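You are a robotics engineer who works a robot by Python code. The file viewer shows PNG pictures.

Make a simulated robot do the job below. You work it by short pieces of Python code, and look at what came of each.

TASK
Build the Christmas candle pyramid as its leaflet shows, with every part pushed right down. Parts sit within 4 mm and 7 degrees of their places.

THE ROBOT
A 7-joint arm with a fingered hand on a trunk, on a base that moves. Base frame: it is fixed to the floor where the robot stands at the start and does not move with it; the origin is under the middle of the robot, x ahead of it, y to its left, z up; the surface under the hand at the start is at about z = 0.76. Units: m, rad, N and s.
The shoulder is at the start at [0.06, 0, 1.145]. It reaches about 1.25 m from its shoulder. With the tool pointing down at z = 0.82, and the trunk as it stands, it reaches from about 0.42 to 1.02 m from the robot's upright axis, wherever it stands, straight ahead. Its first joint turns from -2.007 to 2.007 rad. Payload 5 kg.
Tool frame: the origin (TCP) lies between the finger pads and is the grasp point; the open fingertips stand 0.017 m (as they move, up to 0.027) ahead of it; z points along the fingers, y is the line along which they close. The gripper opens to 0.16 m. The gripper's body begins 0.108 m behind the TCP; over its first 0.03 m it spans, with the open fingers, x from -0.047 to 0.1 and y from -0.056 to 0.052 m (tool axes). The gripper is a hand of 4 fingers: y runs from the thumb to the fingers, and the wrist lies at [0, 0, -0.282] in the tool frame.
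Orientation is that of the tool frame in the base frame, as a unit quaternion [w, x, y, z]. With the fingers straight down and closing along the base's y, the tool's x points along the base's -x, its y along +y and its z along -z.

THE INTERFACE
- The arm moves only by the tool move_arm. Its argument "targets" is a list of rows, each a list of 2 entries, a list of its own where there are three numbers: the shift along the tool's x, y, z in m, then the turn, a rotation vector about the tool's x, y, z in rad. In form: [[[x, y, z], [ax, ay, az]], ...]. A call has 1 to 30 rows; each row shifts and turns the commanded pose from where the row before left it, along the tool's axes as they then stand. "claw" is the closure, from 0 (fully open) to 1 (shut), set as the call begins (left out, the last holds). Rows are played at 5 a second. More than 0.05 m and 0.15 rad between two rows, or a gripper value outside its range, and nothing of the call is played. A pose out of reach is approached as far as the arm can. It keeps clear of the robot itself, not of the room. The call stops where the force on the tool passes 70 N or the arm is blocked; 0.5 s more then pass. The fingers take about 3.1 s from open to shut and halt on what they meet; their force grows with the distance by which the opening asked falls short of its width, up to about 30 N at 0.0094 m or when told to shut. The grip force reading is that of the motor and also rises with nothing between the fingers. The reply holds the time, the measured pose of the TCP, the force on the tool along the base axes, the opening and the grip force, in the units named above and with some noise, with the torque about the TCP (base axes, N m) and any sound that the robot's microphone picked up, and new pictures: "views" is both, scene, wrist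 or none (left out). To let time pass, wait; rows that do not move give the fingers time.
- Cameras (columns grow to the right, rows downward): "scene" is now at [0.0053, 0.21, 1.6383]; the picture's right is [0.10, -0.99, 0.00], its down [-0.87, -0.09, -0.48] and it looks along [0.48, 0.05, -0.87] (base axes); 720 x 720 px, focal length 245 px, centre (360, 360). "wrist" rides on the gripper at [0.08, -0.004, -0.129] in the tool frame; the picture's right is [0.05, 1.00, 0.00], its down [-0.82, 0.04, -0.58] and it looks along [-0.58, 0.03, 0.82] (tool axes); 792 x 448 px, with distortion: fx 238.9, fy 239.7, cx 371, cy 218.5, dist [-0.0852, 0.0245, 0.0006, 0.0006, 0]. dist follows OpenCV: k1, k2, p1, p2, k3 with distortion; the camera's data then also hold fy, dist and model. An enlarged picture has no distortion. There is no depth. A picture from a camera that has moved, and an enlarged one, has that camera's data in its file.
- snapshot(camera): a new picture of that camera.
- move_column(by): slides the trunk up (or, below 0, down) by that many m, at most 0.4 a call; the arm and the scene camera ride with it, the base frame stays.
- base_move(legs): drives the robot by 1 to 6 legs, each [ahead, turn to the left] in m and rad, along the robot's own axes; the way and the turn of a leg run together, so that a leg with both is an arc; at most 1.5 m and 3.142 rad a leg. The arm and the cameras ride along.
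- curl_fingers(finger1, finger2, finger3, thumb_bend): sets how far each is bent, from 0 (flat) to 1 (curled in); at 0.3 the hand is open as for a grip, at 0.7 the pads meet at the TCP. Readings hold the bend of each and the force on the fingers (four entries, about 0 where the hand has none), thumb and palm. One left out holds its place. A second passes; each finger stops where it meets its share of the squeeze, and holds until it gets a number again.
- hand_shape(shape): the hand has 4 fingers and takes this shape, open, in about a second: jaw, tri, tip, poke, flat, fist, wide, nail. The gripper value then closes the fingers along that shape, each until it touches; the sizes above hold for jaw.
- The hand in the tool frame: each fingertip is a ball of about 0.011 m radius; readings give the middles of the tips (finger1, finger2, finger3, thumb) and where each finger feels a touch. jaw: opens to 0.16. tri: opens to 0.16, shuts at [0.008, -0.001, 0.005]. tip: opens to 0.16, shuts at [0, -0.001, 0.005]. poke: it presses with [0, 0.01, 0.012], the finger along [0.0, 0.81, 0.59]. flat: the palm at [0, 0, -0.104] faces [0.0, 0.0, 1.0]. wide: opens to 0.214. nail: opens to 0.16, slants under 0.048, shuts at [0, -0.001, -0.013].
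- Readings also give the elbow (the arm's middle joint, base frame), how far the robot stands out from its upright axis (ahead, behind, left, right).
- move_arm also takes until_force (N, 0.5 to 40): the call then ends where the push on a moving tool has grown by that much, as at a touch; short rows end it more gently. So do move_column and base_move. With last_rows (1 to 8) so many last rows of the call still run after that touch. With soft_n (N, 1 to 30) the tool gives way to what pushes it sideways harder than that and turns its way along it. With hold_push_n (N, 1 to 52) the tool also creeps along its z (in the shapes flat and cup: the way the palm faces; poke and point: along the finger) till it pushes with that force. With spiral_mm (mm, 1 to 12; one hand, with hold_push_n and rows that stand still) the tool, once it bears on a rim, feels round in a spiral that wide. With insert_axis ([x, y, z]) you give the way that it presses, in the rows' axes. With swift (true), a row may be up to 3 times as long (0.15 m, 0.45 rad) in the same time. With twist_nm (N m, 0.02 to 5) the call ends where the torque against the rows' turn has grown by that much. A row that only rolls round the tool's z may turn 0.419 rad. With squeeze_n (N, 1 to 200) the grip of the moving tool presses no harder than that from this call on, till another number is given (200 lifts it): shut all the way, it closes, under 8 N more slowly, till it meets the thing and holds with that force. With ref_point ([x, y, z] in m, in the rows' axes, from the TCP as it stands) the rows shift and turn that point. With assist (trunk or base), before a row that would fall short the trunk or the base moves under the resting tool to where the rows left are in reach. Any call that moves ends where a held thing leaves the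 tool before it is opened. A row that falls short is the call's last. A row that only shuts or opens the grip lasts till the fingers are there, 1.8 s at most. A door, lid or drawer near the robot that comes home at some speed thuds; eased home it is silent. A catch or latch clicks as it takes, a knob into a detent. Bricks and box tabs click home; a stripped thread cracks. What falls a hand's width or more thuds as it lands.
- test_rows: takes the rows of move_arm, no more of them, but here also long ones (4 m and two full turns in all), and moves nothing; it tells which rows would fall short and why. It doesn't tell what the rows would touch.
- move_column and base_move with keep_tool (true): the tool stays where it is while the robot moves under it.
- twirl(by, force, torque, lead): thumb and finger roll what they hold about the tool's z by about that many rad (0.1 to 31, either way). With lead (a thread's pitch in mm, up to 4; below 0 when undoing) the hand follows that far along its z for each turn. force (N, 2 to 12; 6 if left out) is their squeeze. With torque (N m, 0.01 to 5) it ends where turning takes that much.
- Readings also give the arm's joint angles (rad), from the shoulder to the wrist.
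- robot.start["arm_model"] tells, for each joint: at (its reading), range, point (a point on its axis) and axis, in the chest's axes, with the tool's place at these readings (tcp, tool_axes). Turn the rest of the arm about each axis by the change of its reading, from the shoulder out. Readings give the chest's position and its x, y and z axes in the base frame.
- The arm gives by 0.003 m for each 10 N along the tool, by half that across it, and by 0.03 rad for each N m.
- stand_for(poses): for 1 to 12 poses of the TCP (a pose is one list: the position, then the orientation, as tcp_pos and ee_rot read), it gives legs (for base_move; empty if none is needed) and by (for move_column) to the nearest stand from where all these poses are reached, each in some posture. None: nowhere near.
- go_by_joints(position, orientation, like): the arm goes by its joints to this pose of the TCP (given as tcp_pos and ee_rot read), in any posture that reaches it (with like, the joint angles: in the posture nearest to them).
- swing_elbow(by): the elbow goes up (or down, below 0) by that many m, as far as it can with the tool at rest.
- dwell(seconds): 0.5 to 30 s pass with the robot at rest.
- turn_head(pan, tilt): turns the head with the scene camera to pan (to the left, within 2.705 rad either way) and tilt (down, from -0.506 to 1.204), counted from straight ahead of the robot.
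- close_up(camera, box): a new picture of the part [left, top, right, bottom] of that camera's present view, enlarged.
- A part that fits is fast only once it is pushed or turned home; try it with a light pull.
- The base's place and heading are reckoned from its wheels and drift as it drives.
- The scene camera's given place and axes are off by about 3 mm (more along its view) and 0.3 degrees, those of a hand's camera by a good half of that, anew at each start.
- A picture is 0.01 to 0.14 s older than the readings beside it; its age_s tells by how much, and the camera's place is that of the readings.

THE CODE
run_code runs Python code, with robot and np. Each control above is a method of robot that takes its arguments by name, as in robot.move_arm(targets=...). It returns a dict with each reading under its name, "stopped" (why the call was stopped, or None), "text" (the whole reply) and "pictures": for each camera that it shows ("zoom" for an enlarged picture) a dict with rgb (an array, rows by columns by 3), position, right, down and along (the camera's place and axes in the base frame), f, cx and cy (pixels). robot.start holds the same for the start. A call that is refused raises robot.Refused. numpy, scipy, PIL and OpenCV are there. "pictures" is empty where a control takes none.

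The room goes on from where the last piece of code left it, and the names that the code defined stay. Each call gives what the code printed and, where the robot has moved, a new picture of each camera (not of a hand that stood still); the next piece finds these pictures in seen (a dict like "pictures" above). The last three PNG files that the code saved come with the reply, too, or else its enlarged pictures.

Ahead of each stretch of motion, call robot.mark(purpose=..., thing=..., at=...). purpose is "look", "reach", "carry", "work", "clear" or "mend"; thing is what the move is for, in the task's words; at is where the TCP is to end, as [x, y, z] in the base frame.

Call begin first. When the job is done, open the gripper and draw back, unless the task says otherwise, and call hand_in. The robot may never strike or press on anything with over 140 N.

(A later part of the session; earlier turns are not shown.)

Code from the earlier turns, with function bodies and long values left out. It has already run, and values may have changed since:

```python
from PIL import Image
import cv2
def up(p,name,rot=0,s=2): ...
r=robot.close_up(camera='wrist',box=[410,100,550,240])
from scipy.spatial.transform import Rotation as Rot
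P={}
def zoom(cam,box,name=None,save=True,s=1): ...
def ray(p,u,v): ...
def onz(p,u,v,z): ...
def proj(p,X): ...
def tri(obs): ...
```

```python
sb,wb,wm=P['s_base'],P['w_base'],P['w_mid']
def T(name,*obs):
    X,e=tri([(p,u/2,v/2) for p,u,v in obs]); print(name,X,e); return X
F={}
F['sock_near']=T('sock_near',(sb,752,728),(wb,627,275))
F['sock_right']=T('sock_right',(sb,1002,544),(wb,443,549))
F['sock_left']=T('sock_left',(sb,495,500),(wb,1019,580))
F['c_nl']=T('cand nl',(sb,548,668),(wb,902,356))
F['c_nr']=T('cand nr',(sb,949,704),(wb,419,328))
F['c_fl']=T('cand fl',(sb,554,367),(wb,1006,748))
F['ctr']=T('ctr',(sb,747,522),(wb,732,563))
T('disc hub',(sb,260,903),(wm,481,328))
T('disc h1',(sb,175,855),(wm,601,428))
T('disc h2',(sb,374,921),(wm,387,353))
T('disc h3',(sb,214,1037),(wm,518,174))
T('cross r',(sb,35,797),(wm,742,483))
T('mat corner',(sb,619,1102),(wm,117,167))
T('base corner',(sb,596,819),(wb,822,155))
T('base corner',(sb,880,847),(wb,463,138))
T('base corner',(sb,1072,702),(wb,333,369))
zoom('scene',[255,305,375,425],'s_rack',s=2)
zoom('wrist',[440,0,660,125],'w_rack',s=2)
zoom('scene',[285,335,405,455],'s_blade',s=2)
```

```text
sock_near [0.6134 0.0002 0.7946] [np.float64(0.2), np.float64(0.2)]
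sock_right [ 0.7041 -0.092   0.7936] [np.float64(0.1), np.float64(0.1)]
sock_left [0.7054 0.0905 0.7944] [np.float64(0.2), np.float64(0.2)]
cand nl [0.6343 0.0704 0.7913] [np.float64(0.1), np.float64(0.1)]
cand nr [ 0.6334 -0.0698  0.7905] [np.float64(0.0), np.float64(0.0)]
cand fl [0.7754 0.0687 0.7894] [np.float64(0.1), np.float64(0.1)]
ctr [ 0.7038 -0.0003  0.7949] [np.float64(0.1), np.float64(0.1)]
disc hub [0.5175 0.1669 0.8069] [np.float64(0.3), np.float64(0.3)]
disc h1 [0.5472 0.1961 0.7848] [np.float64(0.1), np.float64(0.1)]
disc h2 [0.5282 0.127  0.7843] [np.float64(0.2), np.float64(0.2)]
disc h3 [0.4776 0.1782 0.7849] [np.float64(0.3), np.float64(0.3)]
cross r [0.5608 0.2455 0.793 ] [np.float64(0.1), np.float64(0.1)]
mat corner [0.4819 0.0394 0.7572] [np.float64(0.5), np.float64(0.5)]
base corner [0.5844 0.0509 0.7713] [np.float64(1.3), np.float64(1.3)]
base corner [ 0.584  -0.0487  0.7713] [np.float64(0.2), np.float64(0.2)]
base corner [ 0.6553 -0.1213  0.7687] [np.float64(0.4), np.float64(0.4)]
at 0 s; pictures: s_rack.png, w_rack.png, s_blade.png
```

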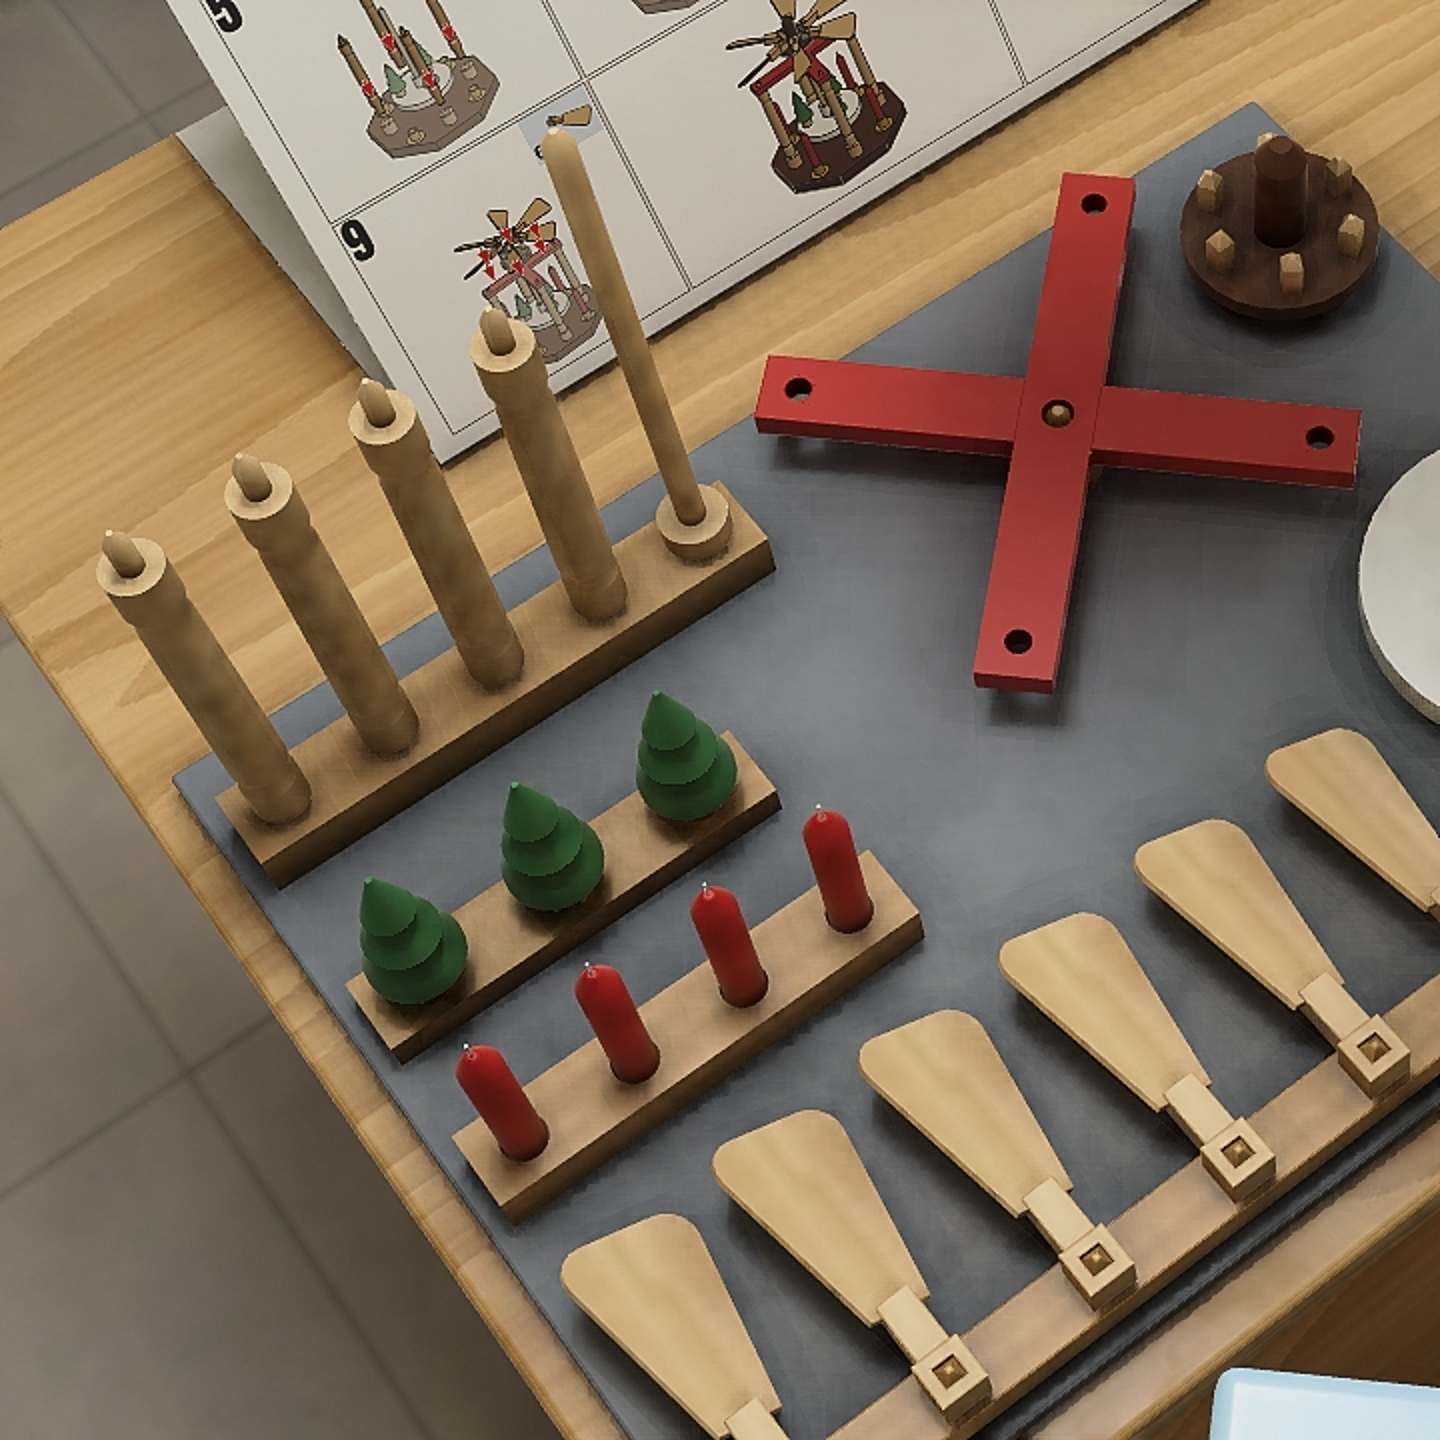

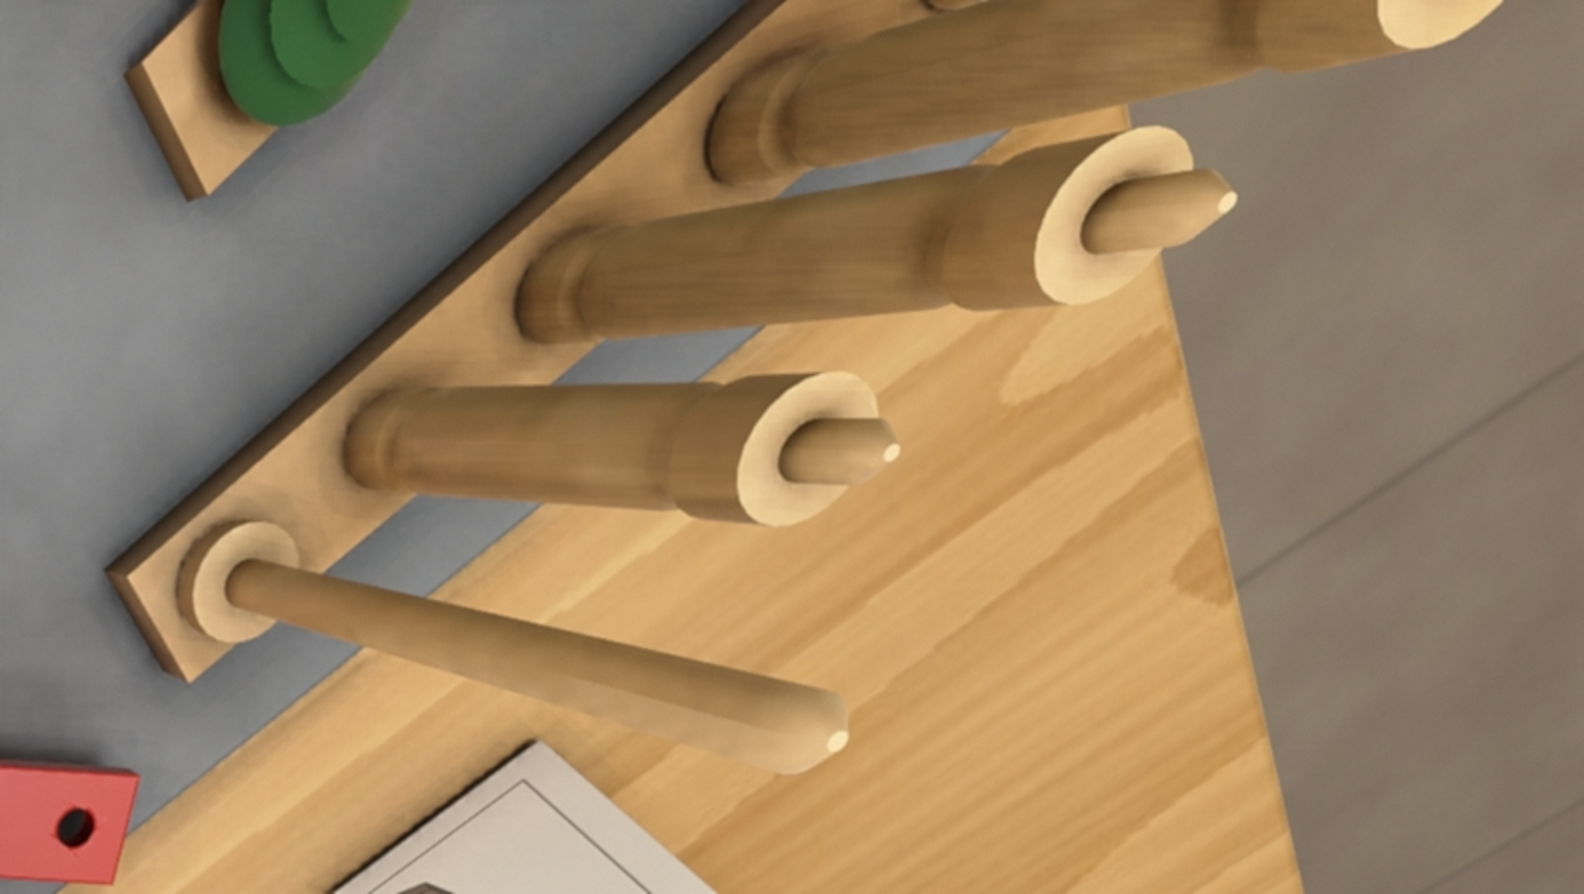

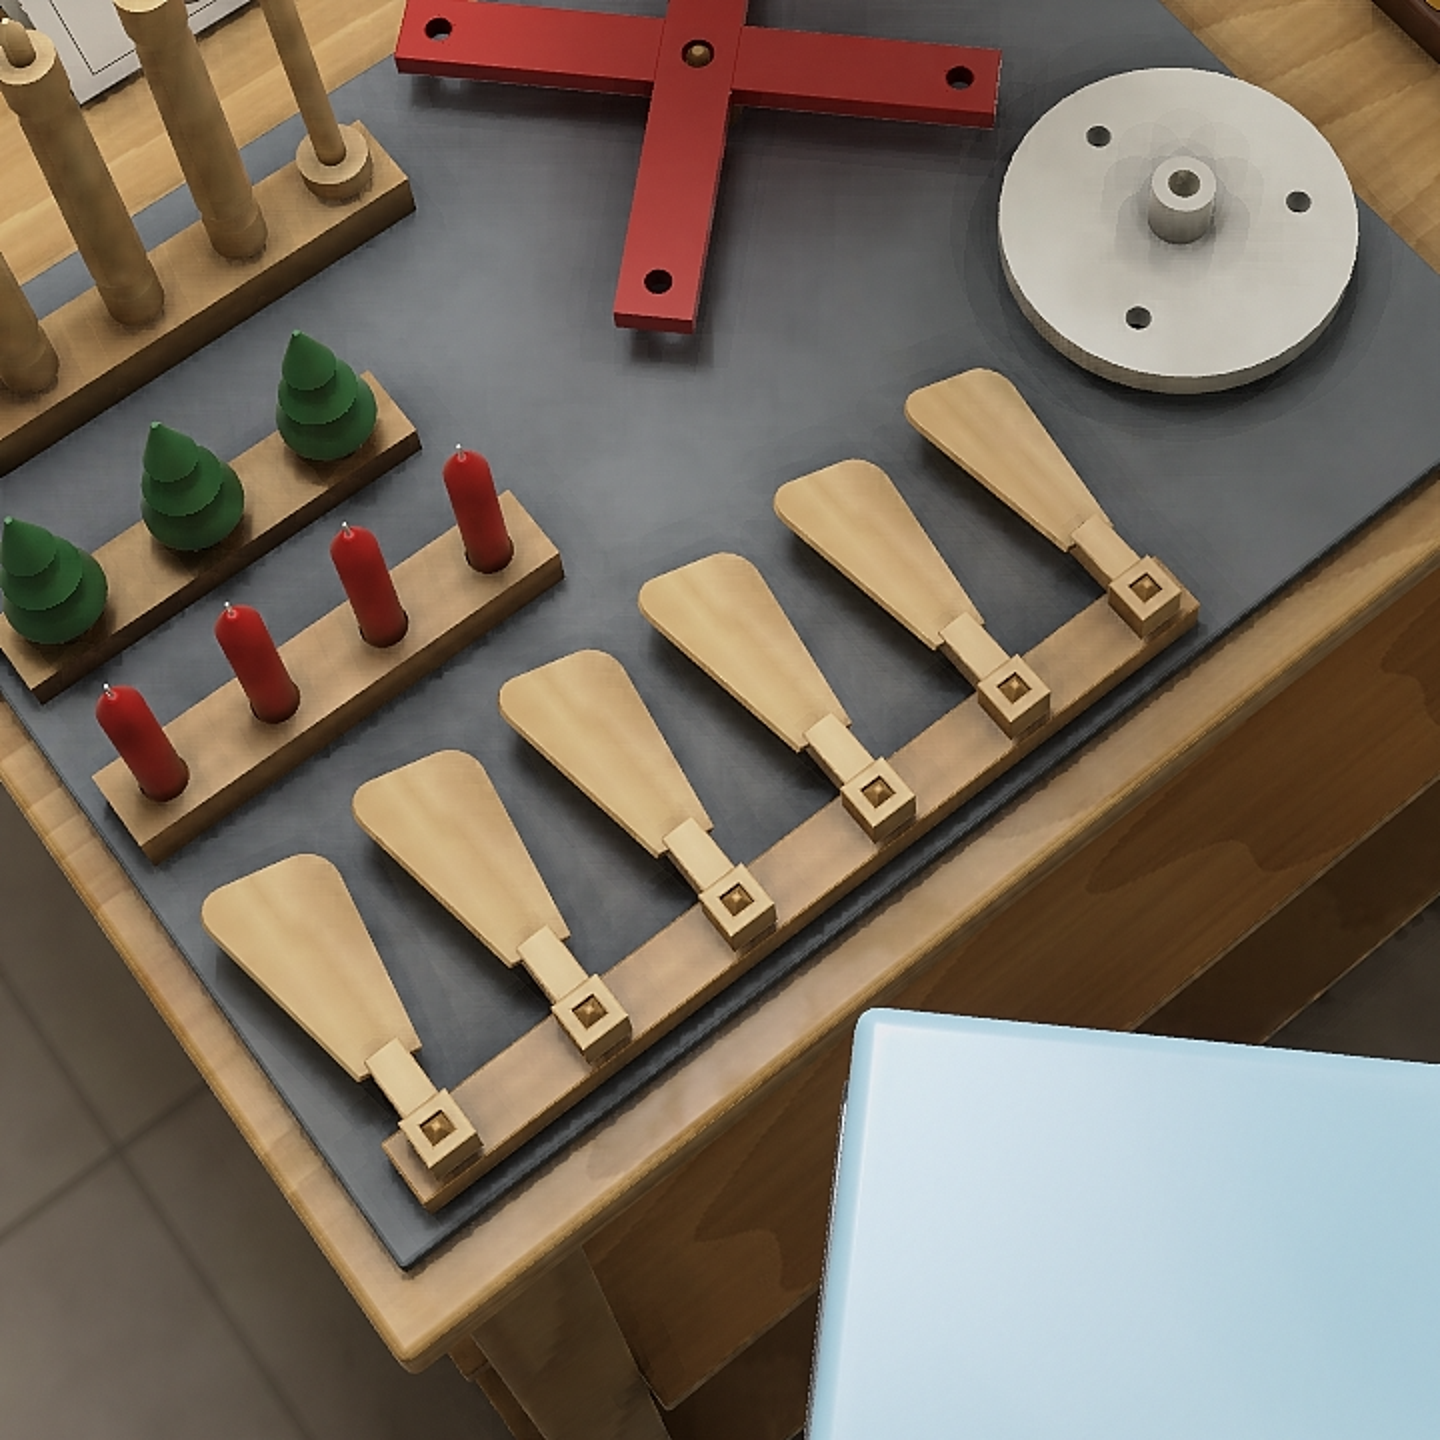

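```python
sr,wr,sl=P['s_rack'],P['w_rack'],P['s_blade']
F['shaft_tip']=T('shaft tip',(sr,554,130),(wr,837,741))
F['col1']=T('col1 tip',(sr,488,309),(wr,892,452))
F['col2']=T('col2 tip',(sr,366,381),(wr,1227,202))
T('col1 shoulder',(sr,503,343),(wr,808,449))
T('col2 shoulder',(sr,382,416),(wr,1114,215))
T('collar top',(sr,692,516),(wr,245,581))
T('rack corner top',(sr,769,538),(wr,127,573))
T('rack corner bot',(sr,775,567),(wr,107,569))
T('rack corner top2',(sr,719,482),(wr,189,682))
T('tree rack corner top',(sr,776,789),(wr,143,66))
T('tree rack corner bot',(sr,781,806),(wr,125,73))
T('tree rack corner top2',(sr,727,731),(wr,207,196))
F['xl']=T('cross l',(sr,798,389),(wm,1257,516))
F['xr']=T('cross r',(sr,1320,437),(wm,742,483))
F['xf']=T('cross f',(sr,1094,203),(wm,976,746))
F['xn']=T('cross n',(sr,1018,641),(wm,1036,177))
T('cross c',(sr,1058,412),(wm,1002,501))
T('cross corner',(sr,975,674),(wm,1086,126))
T('cross corner',(sr,1055,681),(wm,997,120))
T('hub top',(sr,1281,145),(wm,803,789))
for a,b in [((1292,257),(791,685)),((1220,235),(861,708)),((1208,174),(875,773)),((1354,219),(741,731)),((1341,162),(759,798)),((1267,135),(825,818))]:
    T('peg',(sr,*a),(wm,*b))
T('mat corner',(sr,1254,102),(wm,851,876))
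```

```text
shaft tip [0.5097 0.4591 0.9937] [np.float64(0.7), np.float64(0.7)]
col1 tip [0.4784 0.4812 0.949 ] [np.float64(0.7), np.float64(0.7)]
col2 tip [0.45   0.5096 0.9497] [np.float64(0.7), np.float64(0.7)]
col1 shoulder [0.4783 0.4805 0.9321] [np.float64(0.6), np.float64(0.6)]
col2 shoulder [0.4498 0.5095 0.932 ] [np.float64(0.6), np.float64(0.6)]
collar top [0.5067 0.4536 0.7948] [np.float64(0.5), np.float64(0.5)]
rack corner top [0.5072 0.429  0.7838] [np.float64(0.6), np.float64(0.6)]
rack corner bot [0.5076 0.4301 0.7637] [np.float64(0.6), np.float64(0.6)]
rack corner top2 [0.5295 0.4512 0.7811] [np.float64(0.8), np.float64(0.8)]
tree rack corner top [0.4174 0.4115 0.7752] [np.float64(0.5), np.float64(0.5)]
tree rack corner bot [0.4169 0.4112 0.7635] [np.float64(0.3), np.float64(0.3)]
tree rack corner top2 [0.4372 0.4314 0.7746] [np.float64(0.3), np.float64(0.3)]
cross l [0.5621 0.4272 0.7934] [np.float64(0.3), np.float64(0.3)]
cross r [0.5608 0.2453 0.7928] [np.float64(0.1), np.float64(0.1)]
cross f [0.6531 0.3357 0.7923] [np.float64(0.3), np.float64(0.3)]
cross n [0.4705 0.3372 0.7932] [np.float64(0.1), np.float64(0.1)]
cross c [0.562  0.3364 0.7928] [np.float64(0.3), np.float64(0.3)]
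cross corner [0.4576 0.3503 0.7917] [np.float64(0.6), np.float64(0.6)]
cross corner [0.4576 0.3237 0.7917] [np.float64(0.5), np.float64(0.5)]
hub top [0.661  0.2688 0.8236] [np.float64(0.1), np.float64(0.1)]
peg [0.6289 0.2622 0.8019] [np.float64(0.7), np.float64(0.7)]
peg [0.637  0.2888 0.8005] [np.float64(0.9), np.float64(0.9)]
peg [0.6628 0.2955 0.8018] [np.float64(0.5), np.float64(0.5)]
peg [0.6491 0.2422 0.7997] [np.float64(1.0), np.float64(1.0)]
peg [0.6797 0.2486 0.7934] [np.float64(0.2), np.float64(0.2)]
peg [0.6843 0.2761 0.7997] [np.float64(0.2), np.float64(0.2)]
mat corner [0.7346 0.2863 0.7565] [np.float64(0.5), np.float64(0.5)]
at 0 s; pictures: none, as the robot has not moved
```

```python
lf=zoom('scene',[245,230,385,370],'s_leaf',save=False)
w0=robot.start['pictures']['wrist']; s0=robot.start['pictures']['scene']
BL,e=tri([(sr,441/2,463/2),(wr,538/2,741/2)]);print('BL',BL,e)
TL,e=tri([(lf,34,235),(w0,678,254)]);print('TL',TL,e)
BR,e=tri([(lf,632,347),(w0,348,229)]);print('BR',BR,e)
TR=TL+BR-BL;print(TR)
def rect(p,o,ex,ey,W,H):
    uu,vv=np.meshgrid(np.arange(W)/W,np.arange(H)/H)
    X=o+uu.reshape(-1,1)*ex+vv.reshape(-1,1)*ey
    q=proj(p,X).reshape(H,W,2).astype(np.float32)-0.5
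    return cv2.remap(p['rgb'],q[...,0],q[...,1],cv2.INTER_CUBIC)
ex=BR-BL;ey=BL-TL;print(np.linalg.norm(ex),np.linalg.norm(ey))
wl=zoom('wrist',[345,160,477,250],'w_leaf',save=False)
o=TL+0.3*ex+0.68*ey
W=1200;H=int(W*0.32*np.linalg.norm(ey)/(0.7*np.linalg.norm(ex)))
a=rect(wl,o,0.7*ex,0.32*ey,W,H)
sl2=zoom('scene',[262,240,382,360],'s_leaf2',save=False)
b=rect(sl2,o,0.7*ex,0.32*ey,W,H)
Image.fromarray(np.vstack([a,b])).save('a.png')
```

```text
BL [0.5408 0.5568 0.7595] [np.float64(0.6), np.float64(0.6)]
TL [0.6488 0.6626 1.022 ] [np.float64(0.8), np.float64(0.8)]
BR [0.8535 0.2572 0.738 ] [np.float64(0.7), np.float64(0.7)]
[0.9615 0.363  1.0005]
0.4336662165569854 0.30296771264667177
at 0 s; pictures: a.png
```

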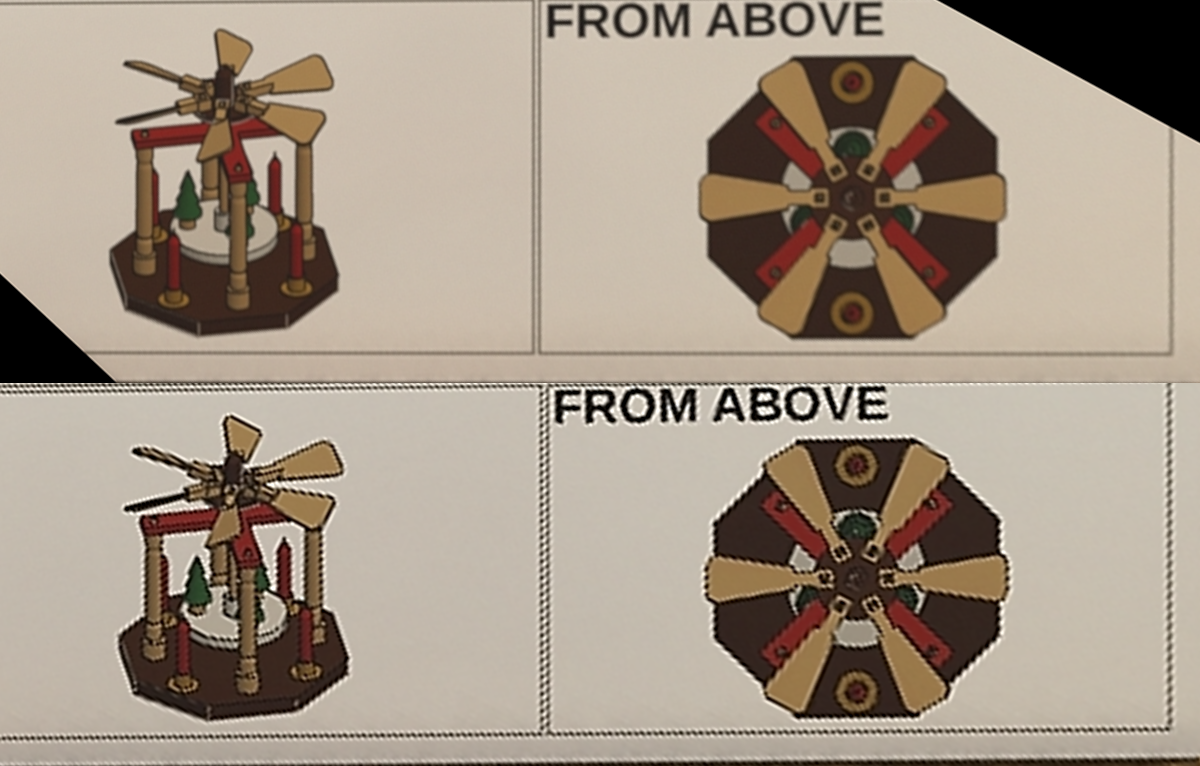

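```python
def q2R(q): return Rot.from_quat([q[1],q[2],q[3],q[0]])
def R2q(R): x,y,z,w=R.as_quat(); return [w,x,y,z]
LOG=[]
ST={'last':robot.start,'p':np.array(robot.start['tcp_pos'],float),'R':q2R(robot.start['ee_rot'])}
def brief(r,tag=''):
    ST['last']=r; LOG.append((tag,{k:v for k,v in r.items() if k!='pictures'}))
    Rm=q2R(r['ee_rot']); e=(Rm*ST['R'].inv()).as_rotvec()
    ft=np.array(r['fingertips'])
    print(tag,'t',r['time'],'tcp',np.array(r['tcp_pos']),'err_mm',np.round(1000*(np.array(r['tcp_pos'])-ST['p']),1),'rot_mrad',np.round(1000*e),'F',r['force'],'Tq',r['wrist_torque'],'w',r['width'],'gf',r['grasp_force'],'ff',r['finger forces'],'stop',r['stopped'])
    return r
robot.mark(purpose='reach',thing='shaft',at=[0.509,0.458,0.955])
r=robot.hand_shape(shape='tip'); brief(r); print(r['text'])
zoom('scene',[290,195,410,315],'a',s=1.5)
```

```text
t 0.9 tcp [0.5645 0.2996 1.081 ] err_mm [0.  0.1 0. ] rot_mrad [0. 0. 0.] F [-0.1, -0.4, -0.5] Tq [0.02, 0.02, -0.02] w 0.1598 gf 0.2 ff [0.1, 0.1, 0.1, 0.0, 0.0, 0.0] stop None
time: 0.9
tcp_pos: [0.5645, 0.2996, 1.081]
ee_rot: [0.0, 0.001, 1.0, 0.0]
force: [-0.1, -0.4, -0.5]
wrist_torque: [0.02, 0.02, -0.02]
width: 0.1598
grasp_force: 0.2
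shape: tip
bend: [0.03, 0.3, 0.03, 0.25]
finger forces: [0.1, 0.1, 0.1, 0.0, 0.0, 0.0]
fingertips: [[0.0303, 0.1222, -0.0121], [0.0003, 0.0901, 0.0069], [-0.0302, 0.122, -0.0128], [-0.0002, -0.093, 0.0041]]
joint angles: [-0.136, 0.34, 0.48, 1.911, -0.194, 0.935, -0.862]
elbow: [0.2581, 0.0457, 1.6026]
trunk travel left (down, up): [-0.5, 0.49]
robot x, y, heading: [0.0049, 0.0022, 0.001]
stands out: [0.632, 0.31, 0.436, 0.35]
chest position: [0.0004, 0.001, 1.1457]
chest axes: [[1.0, 0.0, -0.0001], [0.0, 1.0, -0.0002], [0.0001, 0.0002, 1.0]]
head pan, tilt: [0.101, 1.065]
at 1 s; pictures: scene, wrist, a.png
```

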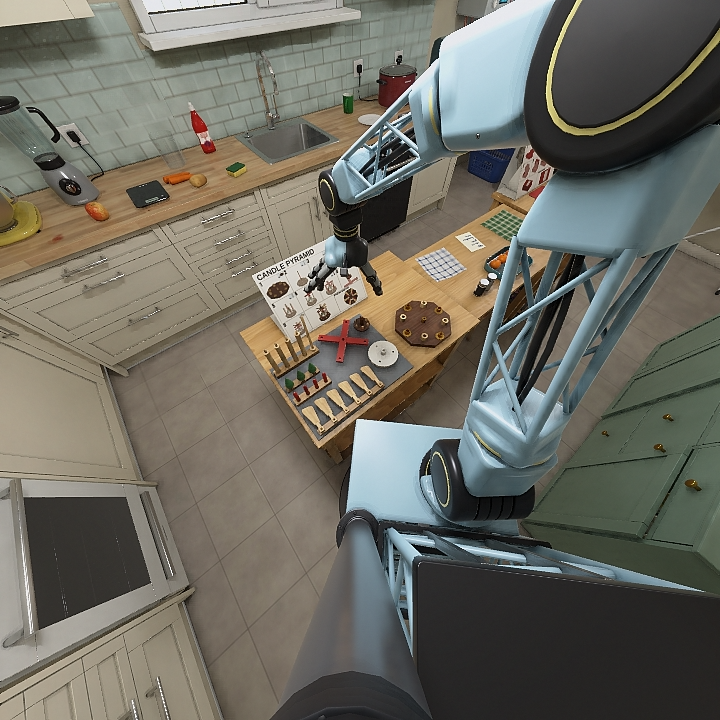

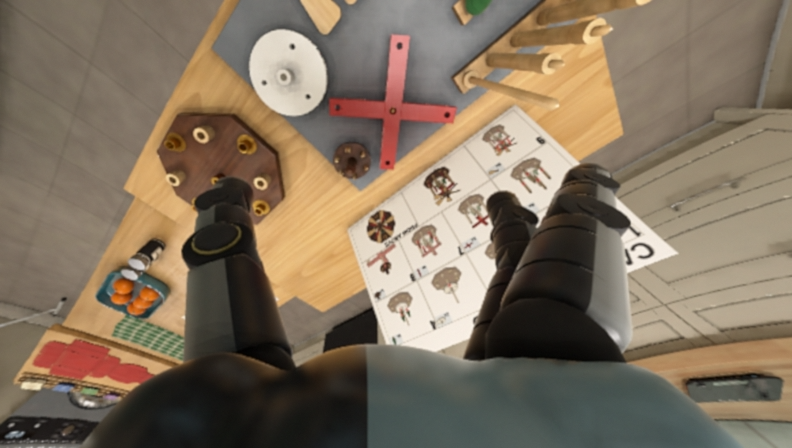

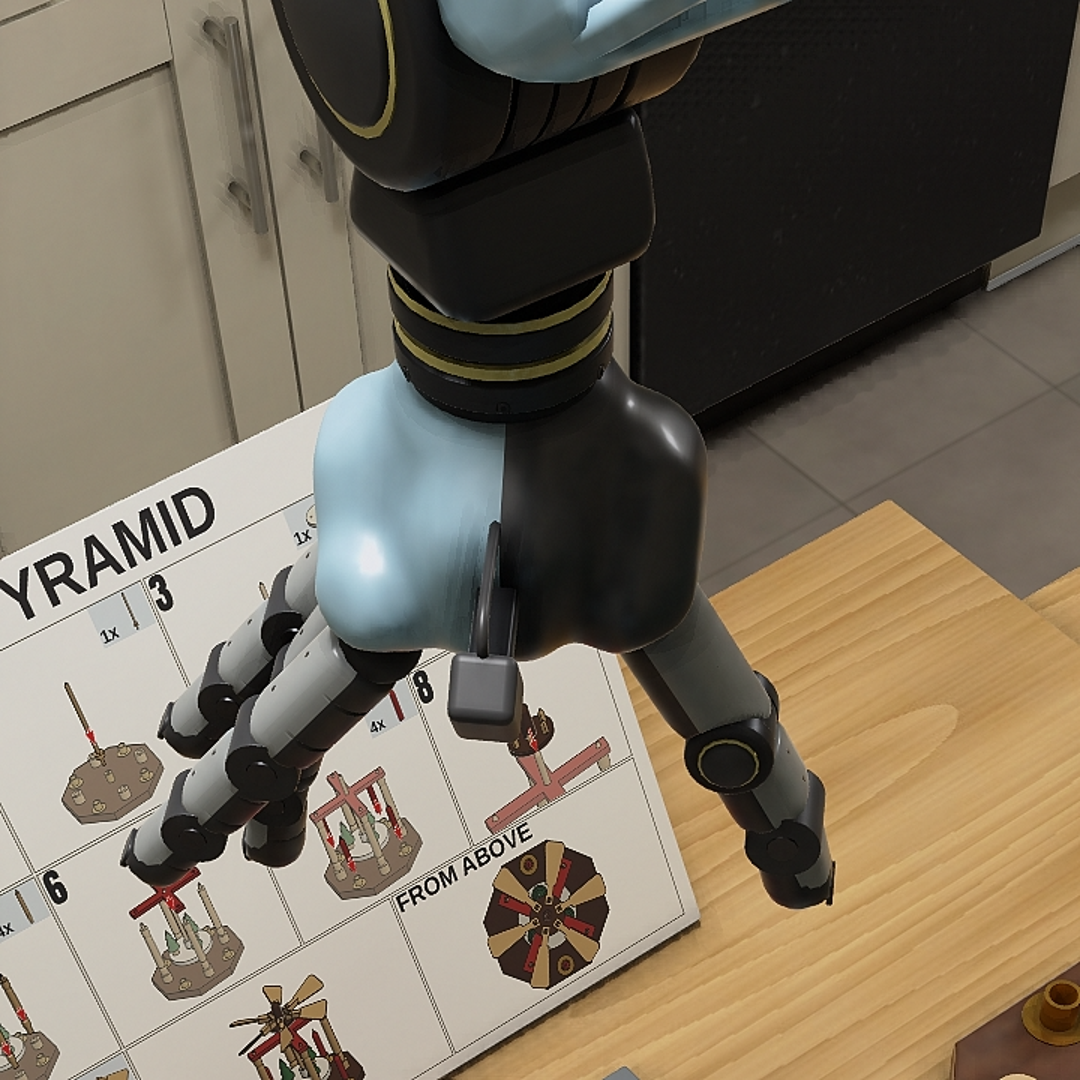

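```python
from scipy.spatial.transform import Slerp
D=np.deg2rad
def ori(az,tilt=0):
    """az: base direction (deg) of tool +x (camera side); tilt: hand body leans toward az"""
    R0=Rot.from_matrix(np.array([[1,0,0],[0,-1,0],[0,0,-1.]]))
    return Rot.from_euler('z',D(az))*Rot.from_euler('y',D(tilt))*R0
def dense(wps,blend=0.04):
    # wps: list of (p,R[,blend]); returns dense poses with rounded corners
    ps=[np.array(w[0],float) for w in wps]; Rs=[w[1] for w in wps]; n=len(ps)
    sl=Slerp(np.arange(n),Rot.concatenate(Rs))
    L=[max(np.linalg.norm(ps[i+1]-ps[i]),1e-6) for i in range(n-1)]
    pts=[];ts=[];cur=(ps[0],0.)
    for i in range(1,n):
        if i<n-1:
            b=wps[i][2] if len(wps[i])>2 else blend
            a=min(b/L[i-1],0.5 if i>1 else 1.0); c=min(b/L[i],0.5 if i<n-2 else 1.0)
            A=(ps[i]+(ps[i-1]-ps[i])*a,i-a); C=(ps[i]+(ps[i+1]-ps[i])*c,i+c)
        else: A=(ps[i],float(i))
        for s in np.linspace(0,1,80): pts.append(cur[0]*(1-s)+A[0]*s); ts.append(cur[1]*(1-s)+A[1]*s)
        if i<n-1:
            for s in np.linspace(0,1,80):
                pts.append((1-s)**2*A[0]+2*s*(1-s)*ps[i]+s*s*C[0]); ts.append((1-s)**2*A[1]+2*s*(1-s)*i+s*s*C[1])
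            cur=C
    return np.array(pts),np.clip(ts,0,n-1),sl
def plan(wps,v=0.04,w=0.13,acc0=0.012,acc1=0.008,blend=0.04,start=None,nmin=1):
    start=start or (ST['p'],ST['R'])
    pts,ts,sl=dense([start]+list(wps),blend); Rs=sl(ts)
    dl=np.linalg.norm(np.diff(pts,axis=0),axis=1); da=(Rs[:-1].inv()*Rs[1:]).magnitude()
    ds=np.maximum(dl,da*v/w)+1e-9; S=np.r_[0,np.cumsum(ds)]
    g=np.linspace(0,S[-1],801); m=(g[1:]+g[:-1])/2
    vel=np.minimum(v,np.minimum(np.sqrt(2*acc0*m),np.sqrt(2*acc1*(S[-1]-m))))
    t=np.r_[0,np.cumsum(np.diff(g)/vel)]; N=max(nmin,int(np.ceil(t[-1])))
    s=np.interp(np.linspace(0,t[-1],N+1)[1:],t,g)
    P_=np.c_[[np.interp(s,S,pts[:,k]) for k in range(3)]].T; R_=sl(np.interp(s,S,ts))
    return [(P_[i],R_[i]) for i in range(N)]
def torows(poses,start=None):
    p,R=start or (ST['p'],ST['R']); rows=[]
    for q,Q in poses:
        rows.append([R.inv().apply(q-p).tolist(),(R.inv()*Q).as_rotvec().tolist()]); p,R=q,Q
    return rows
def resync(r):
    ST['p']=np.array(r['tcp_pos'],float); ST['R']=q2R(r['ee_rot'])
def play(poses,tag='',**kw):
    for i in range(0,len(poses),30):
        ch=poses[i:i+30]; r=robot.move_arm(targets=torows(ch),**kw)
        ST['p'],ST['R']=np.array(ch[-1][0]),ch[-1][1]
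        brief(r,tag)
        if r['stopped']:
            resync(r); print('STOPPED',r['stopped']); return r
    return r
def go(wps,tag='',v=0.04,w=0.13,acc0=0.012,acc1=0.008,blend=0.04,nmin=1,**kw):
    return play(plan(wps,v,w,acc0,acc1,blend,nmin=nmin),tag,**kw)
def cl(width): return float(np.clip(1-width/0.16,0,1))
print((ori(180)*ST['R'].inv()).magnitude())
poses=plan([([0.5095,0.4585,1.025],ori(180))])
print(len(poses),robot.test_rows(targets=torows(poses))['text'])
r=play(poses,'hover shaft',claw=cl(0.05))
print(r['fingertips'],r['bend'],r['joint angles'],r['chest position'])
```

```text
0.0019999993333336113
9 every row is in reach
fingertips at the last pose, as now bent (base frame): [[0.478, 0.58, 1.037], [0.508, 0.548, 1.018], [0.538, 0.58, 1.037], [0.509, 0.365, 1.021]]
hover shaft t 3.2 tcp [0.5075 0.4582 1.026 ] err_mm [-2.  -0.3  1. ] rot_mrad [-2.  0. -2.] F [-0.3, 0.1, -0.3] Tq [-0.02, -0.02, -0.04] w 0.0542 gf 0.0 ff [0.0, 0.1, 0.0, 0.1, 0.0, 0.0] stop None
[[0.0303, 0.1222, -0.0121], [-0.0006, 0.0343, 0.006], [-0.0302, 0.122, -0.0128], [0.0003, -0.0418, 0.0039]] [0.03, 0.59, 0.03, 0.55] [-0.429, 0.506, 0.476, 1.81, -0.29, 0.895, -0.532] [0.0003, 0.0009, 1.1457]
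at 3 s; pictures: scene, wrist
```

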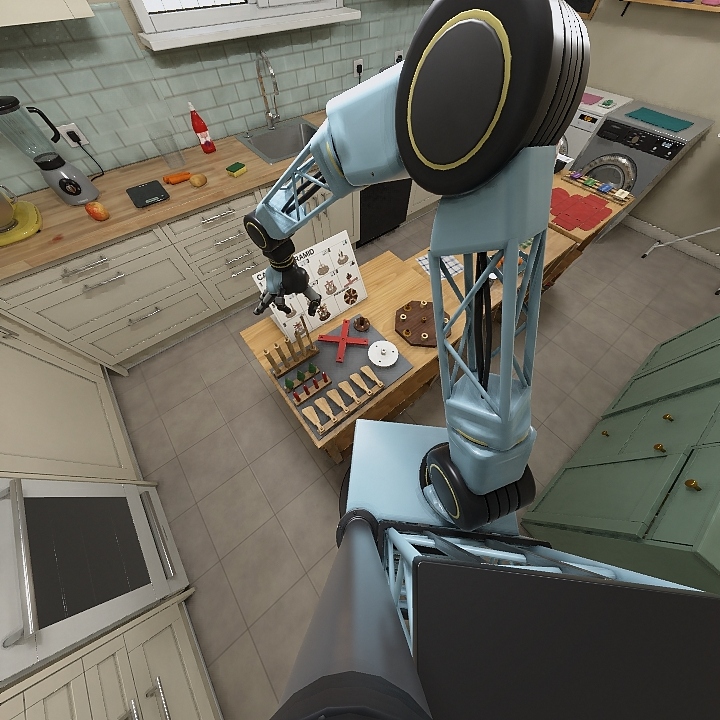

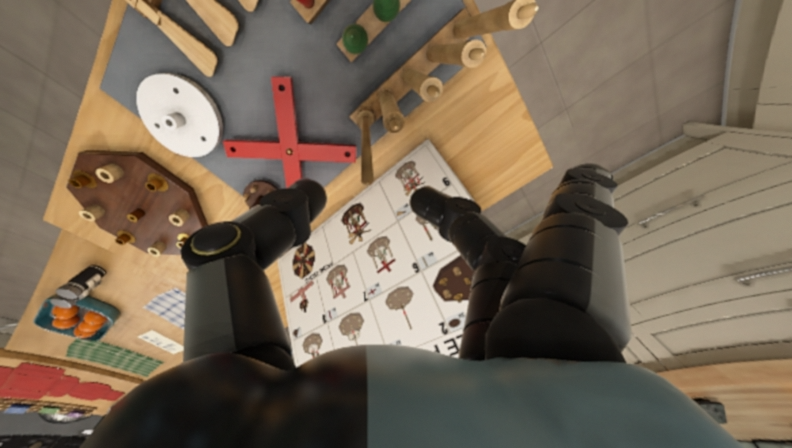

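```python
r=robot.snapshot(camera='wrist'); print(r.keys()); print(r['text'][:600])
zoom('wrist',[310,0,550,190],'w2_rack',s=2)
zoom('wrist',[50,60,370,270],'w2_base',s=2)
```

```text
dict_keys(['stopped', 'text', 'taken', 'pictures'])
taken
at 3 s; pictures: w2_rack.png, w2_base.png
```

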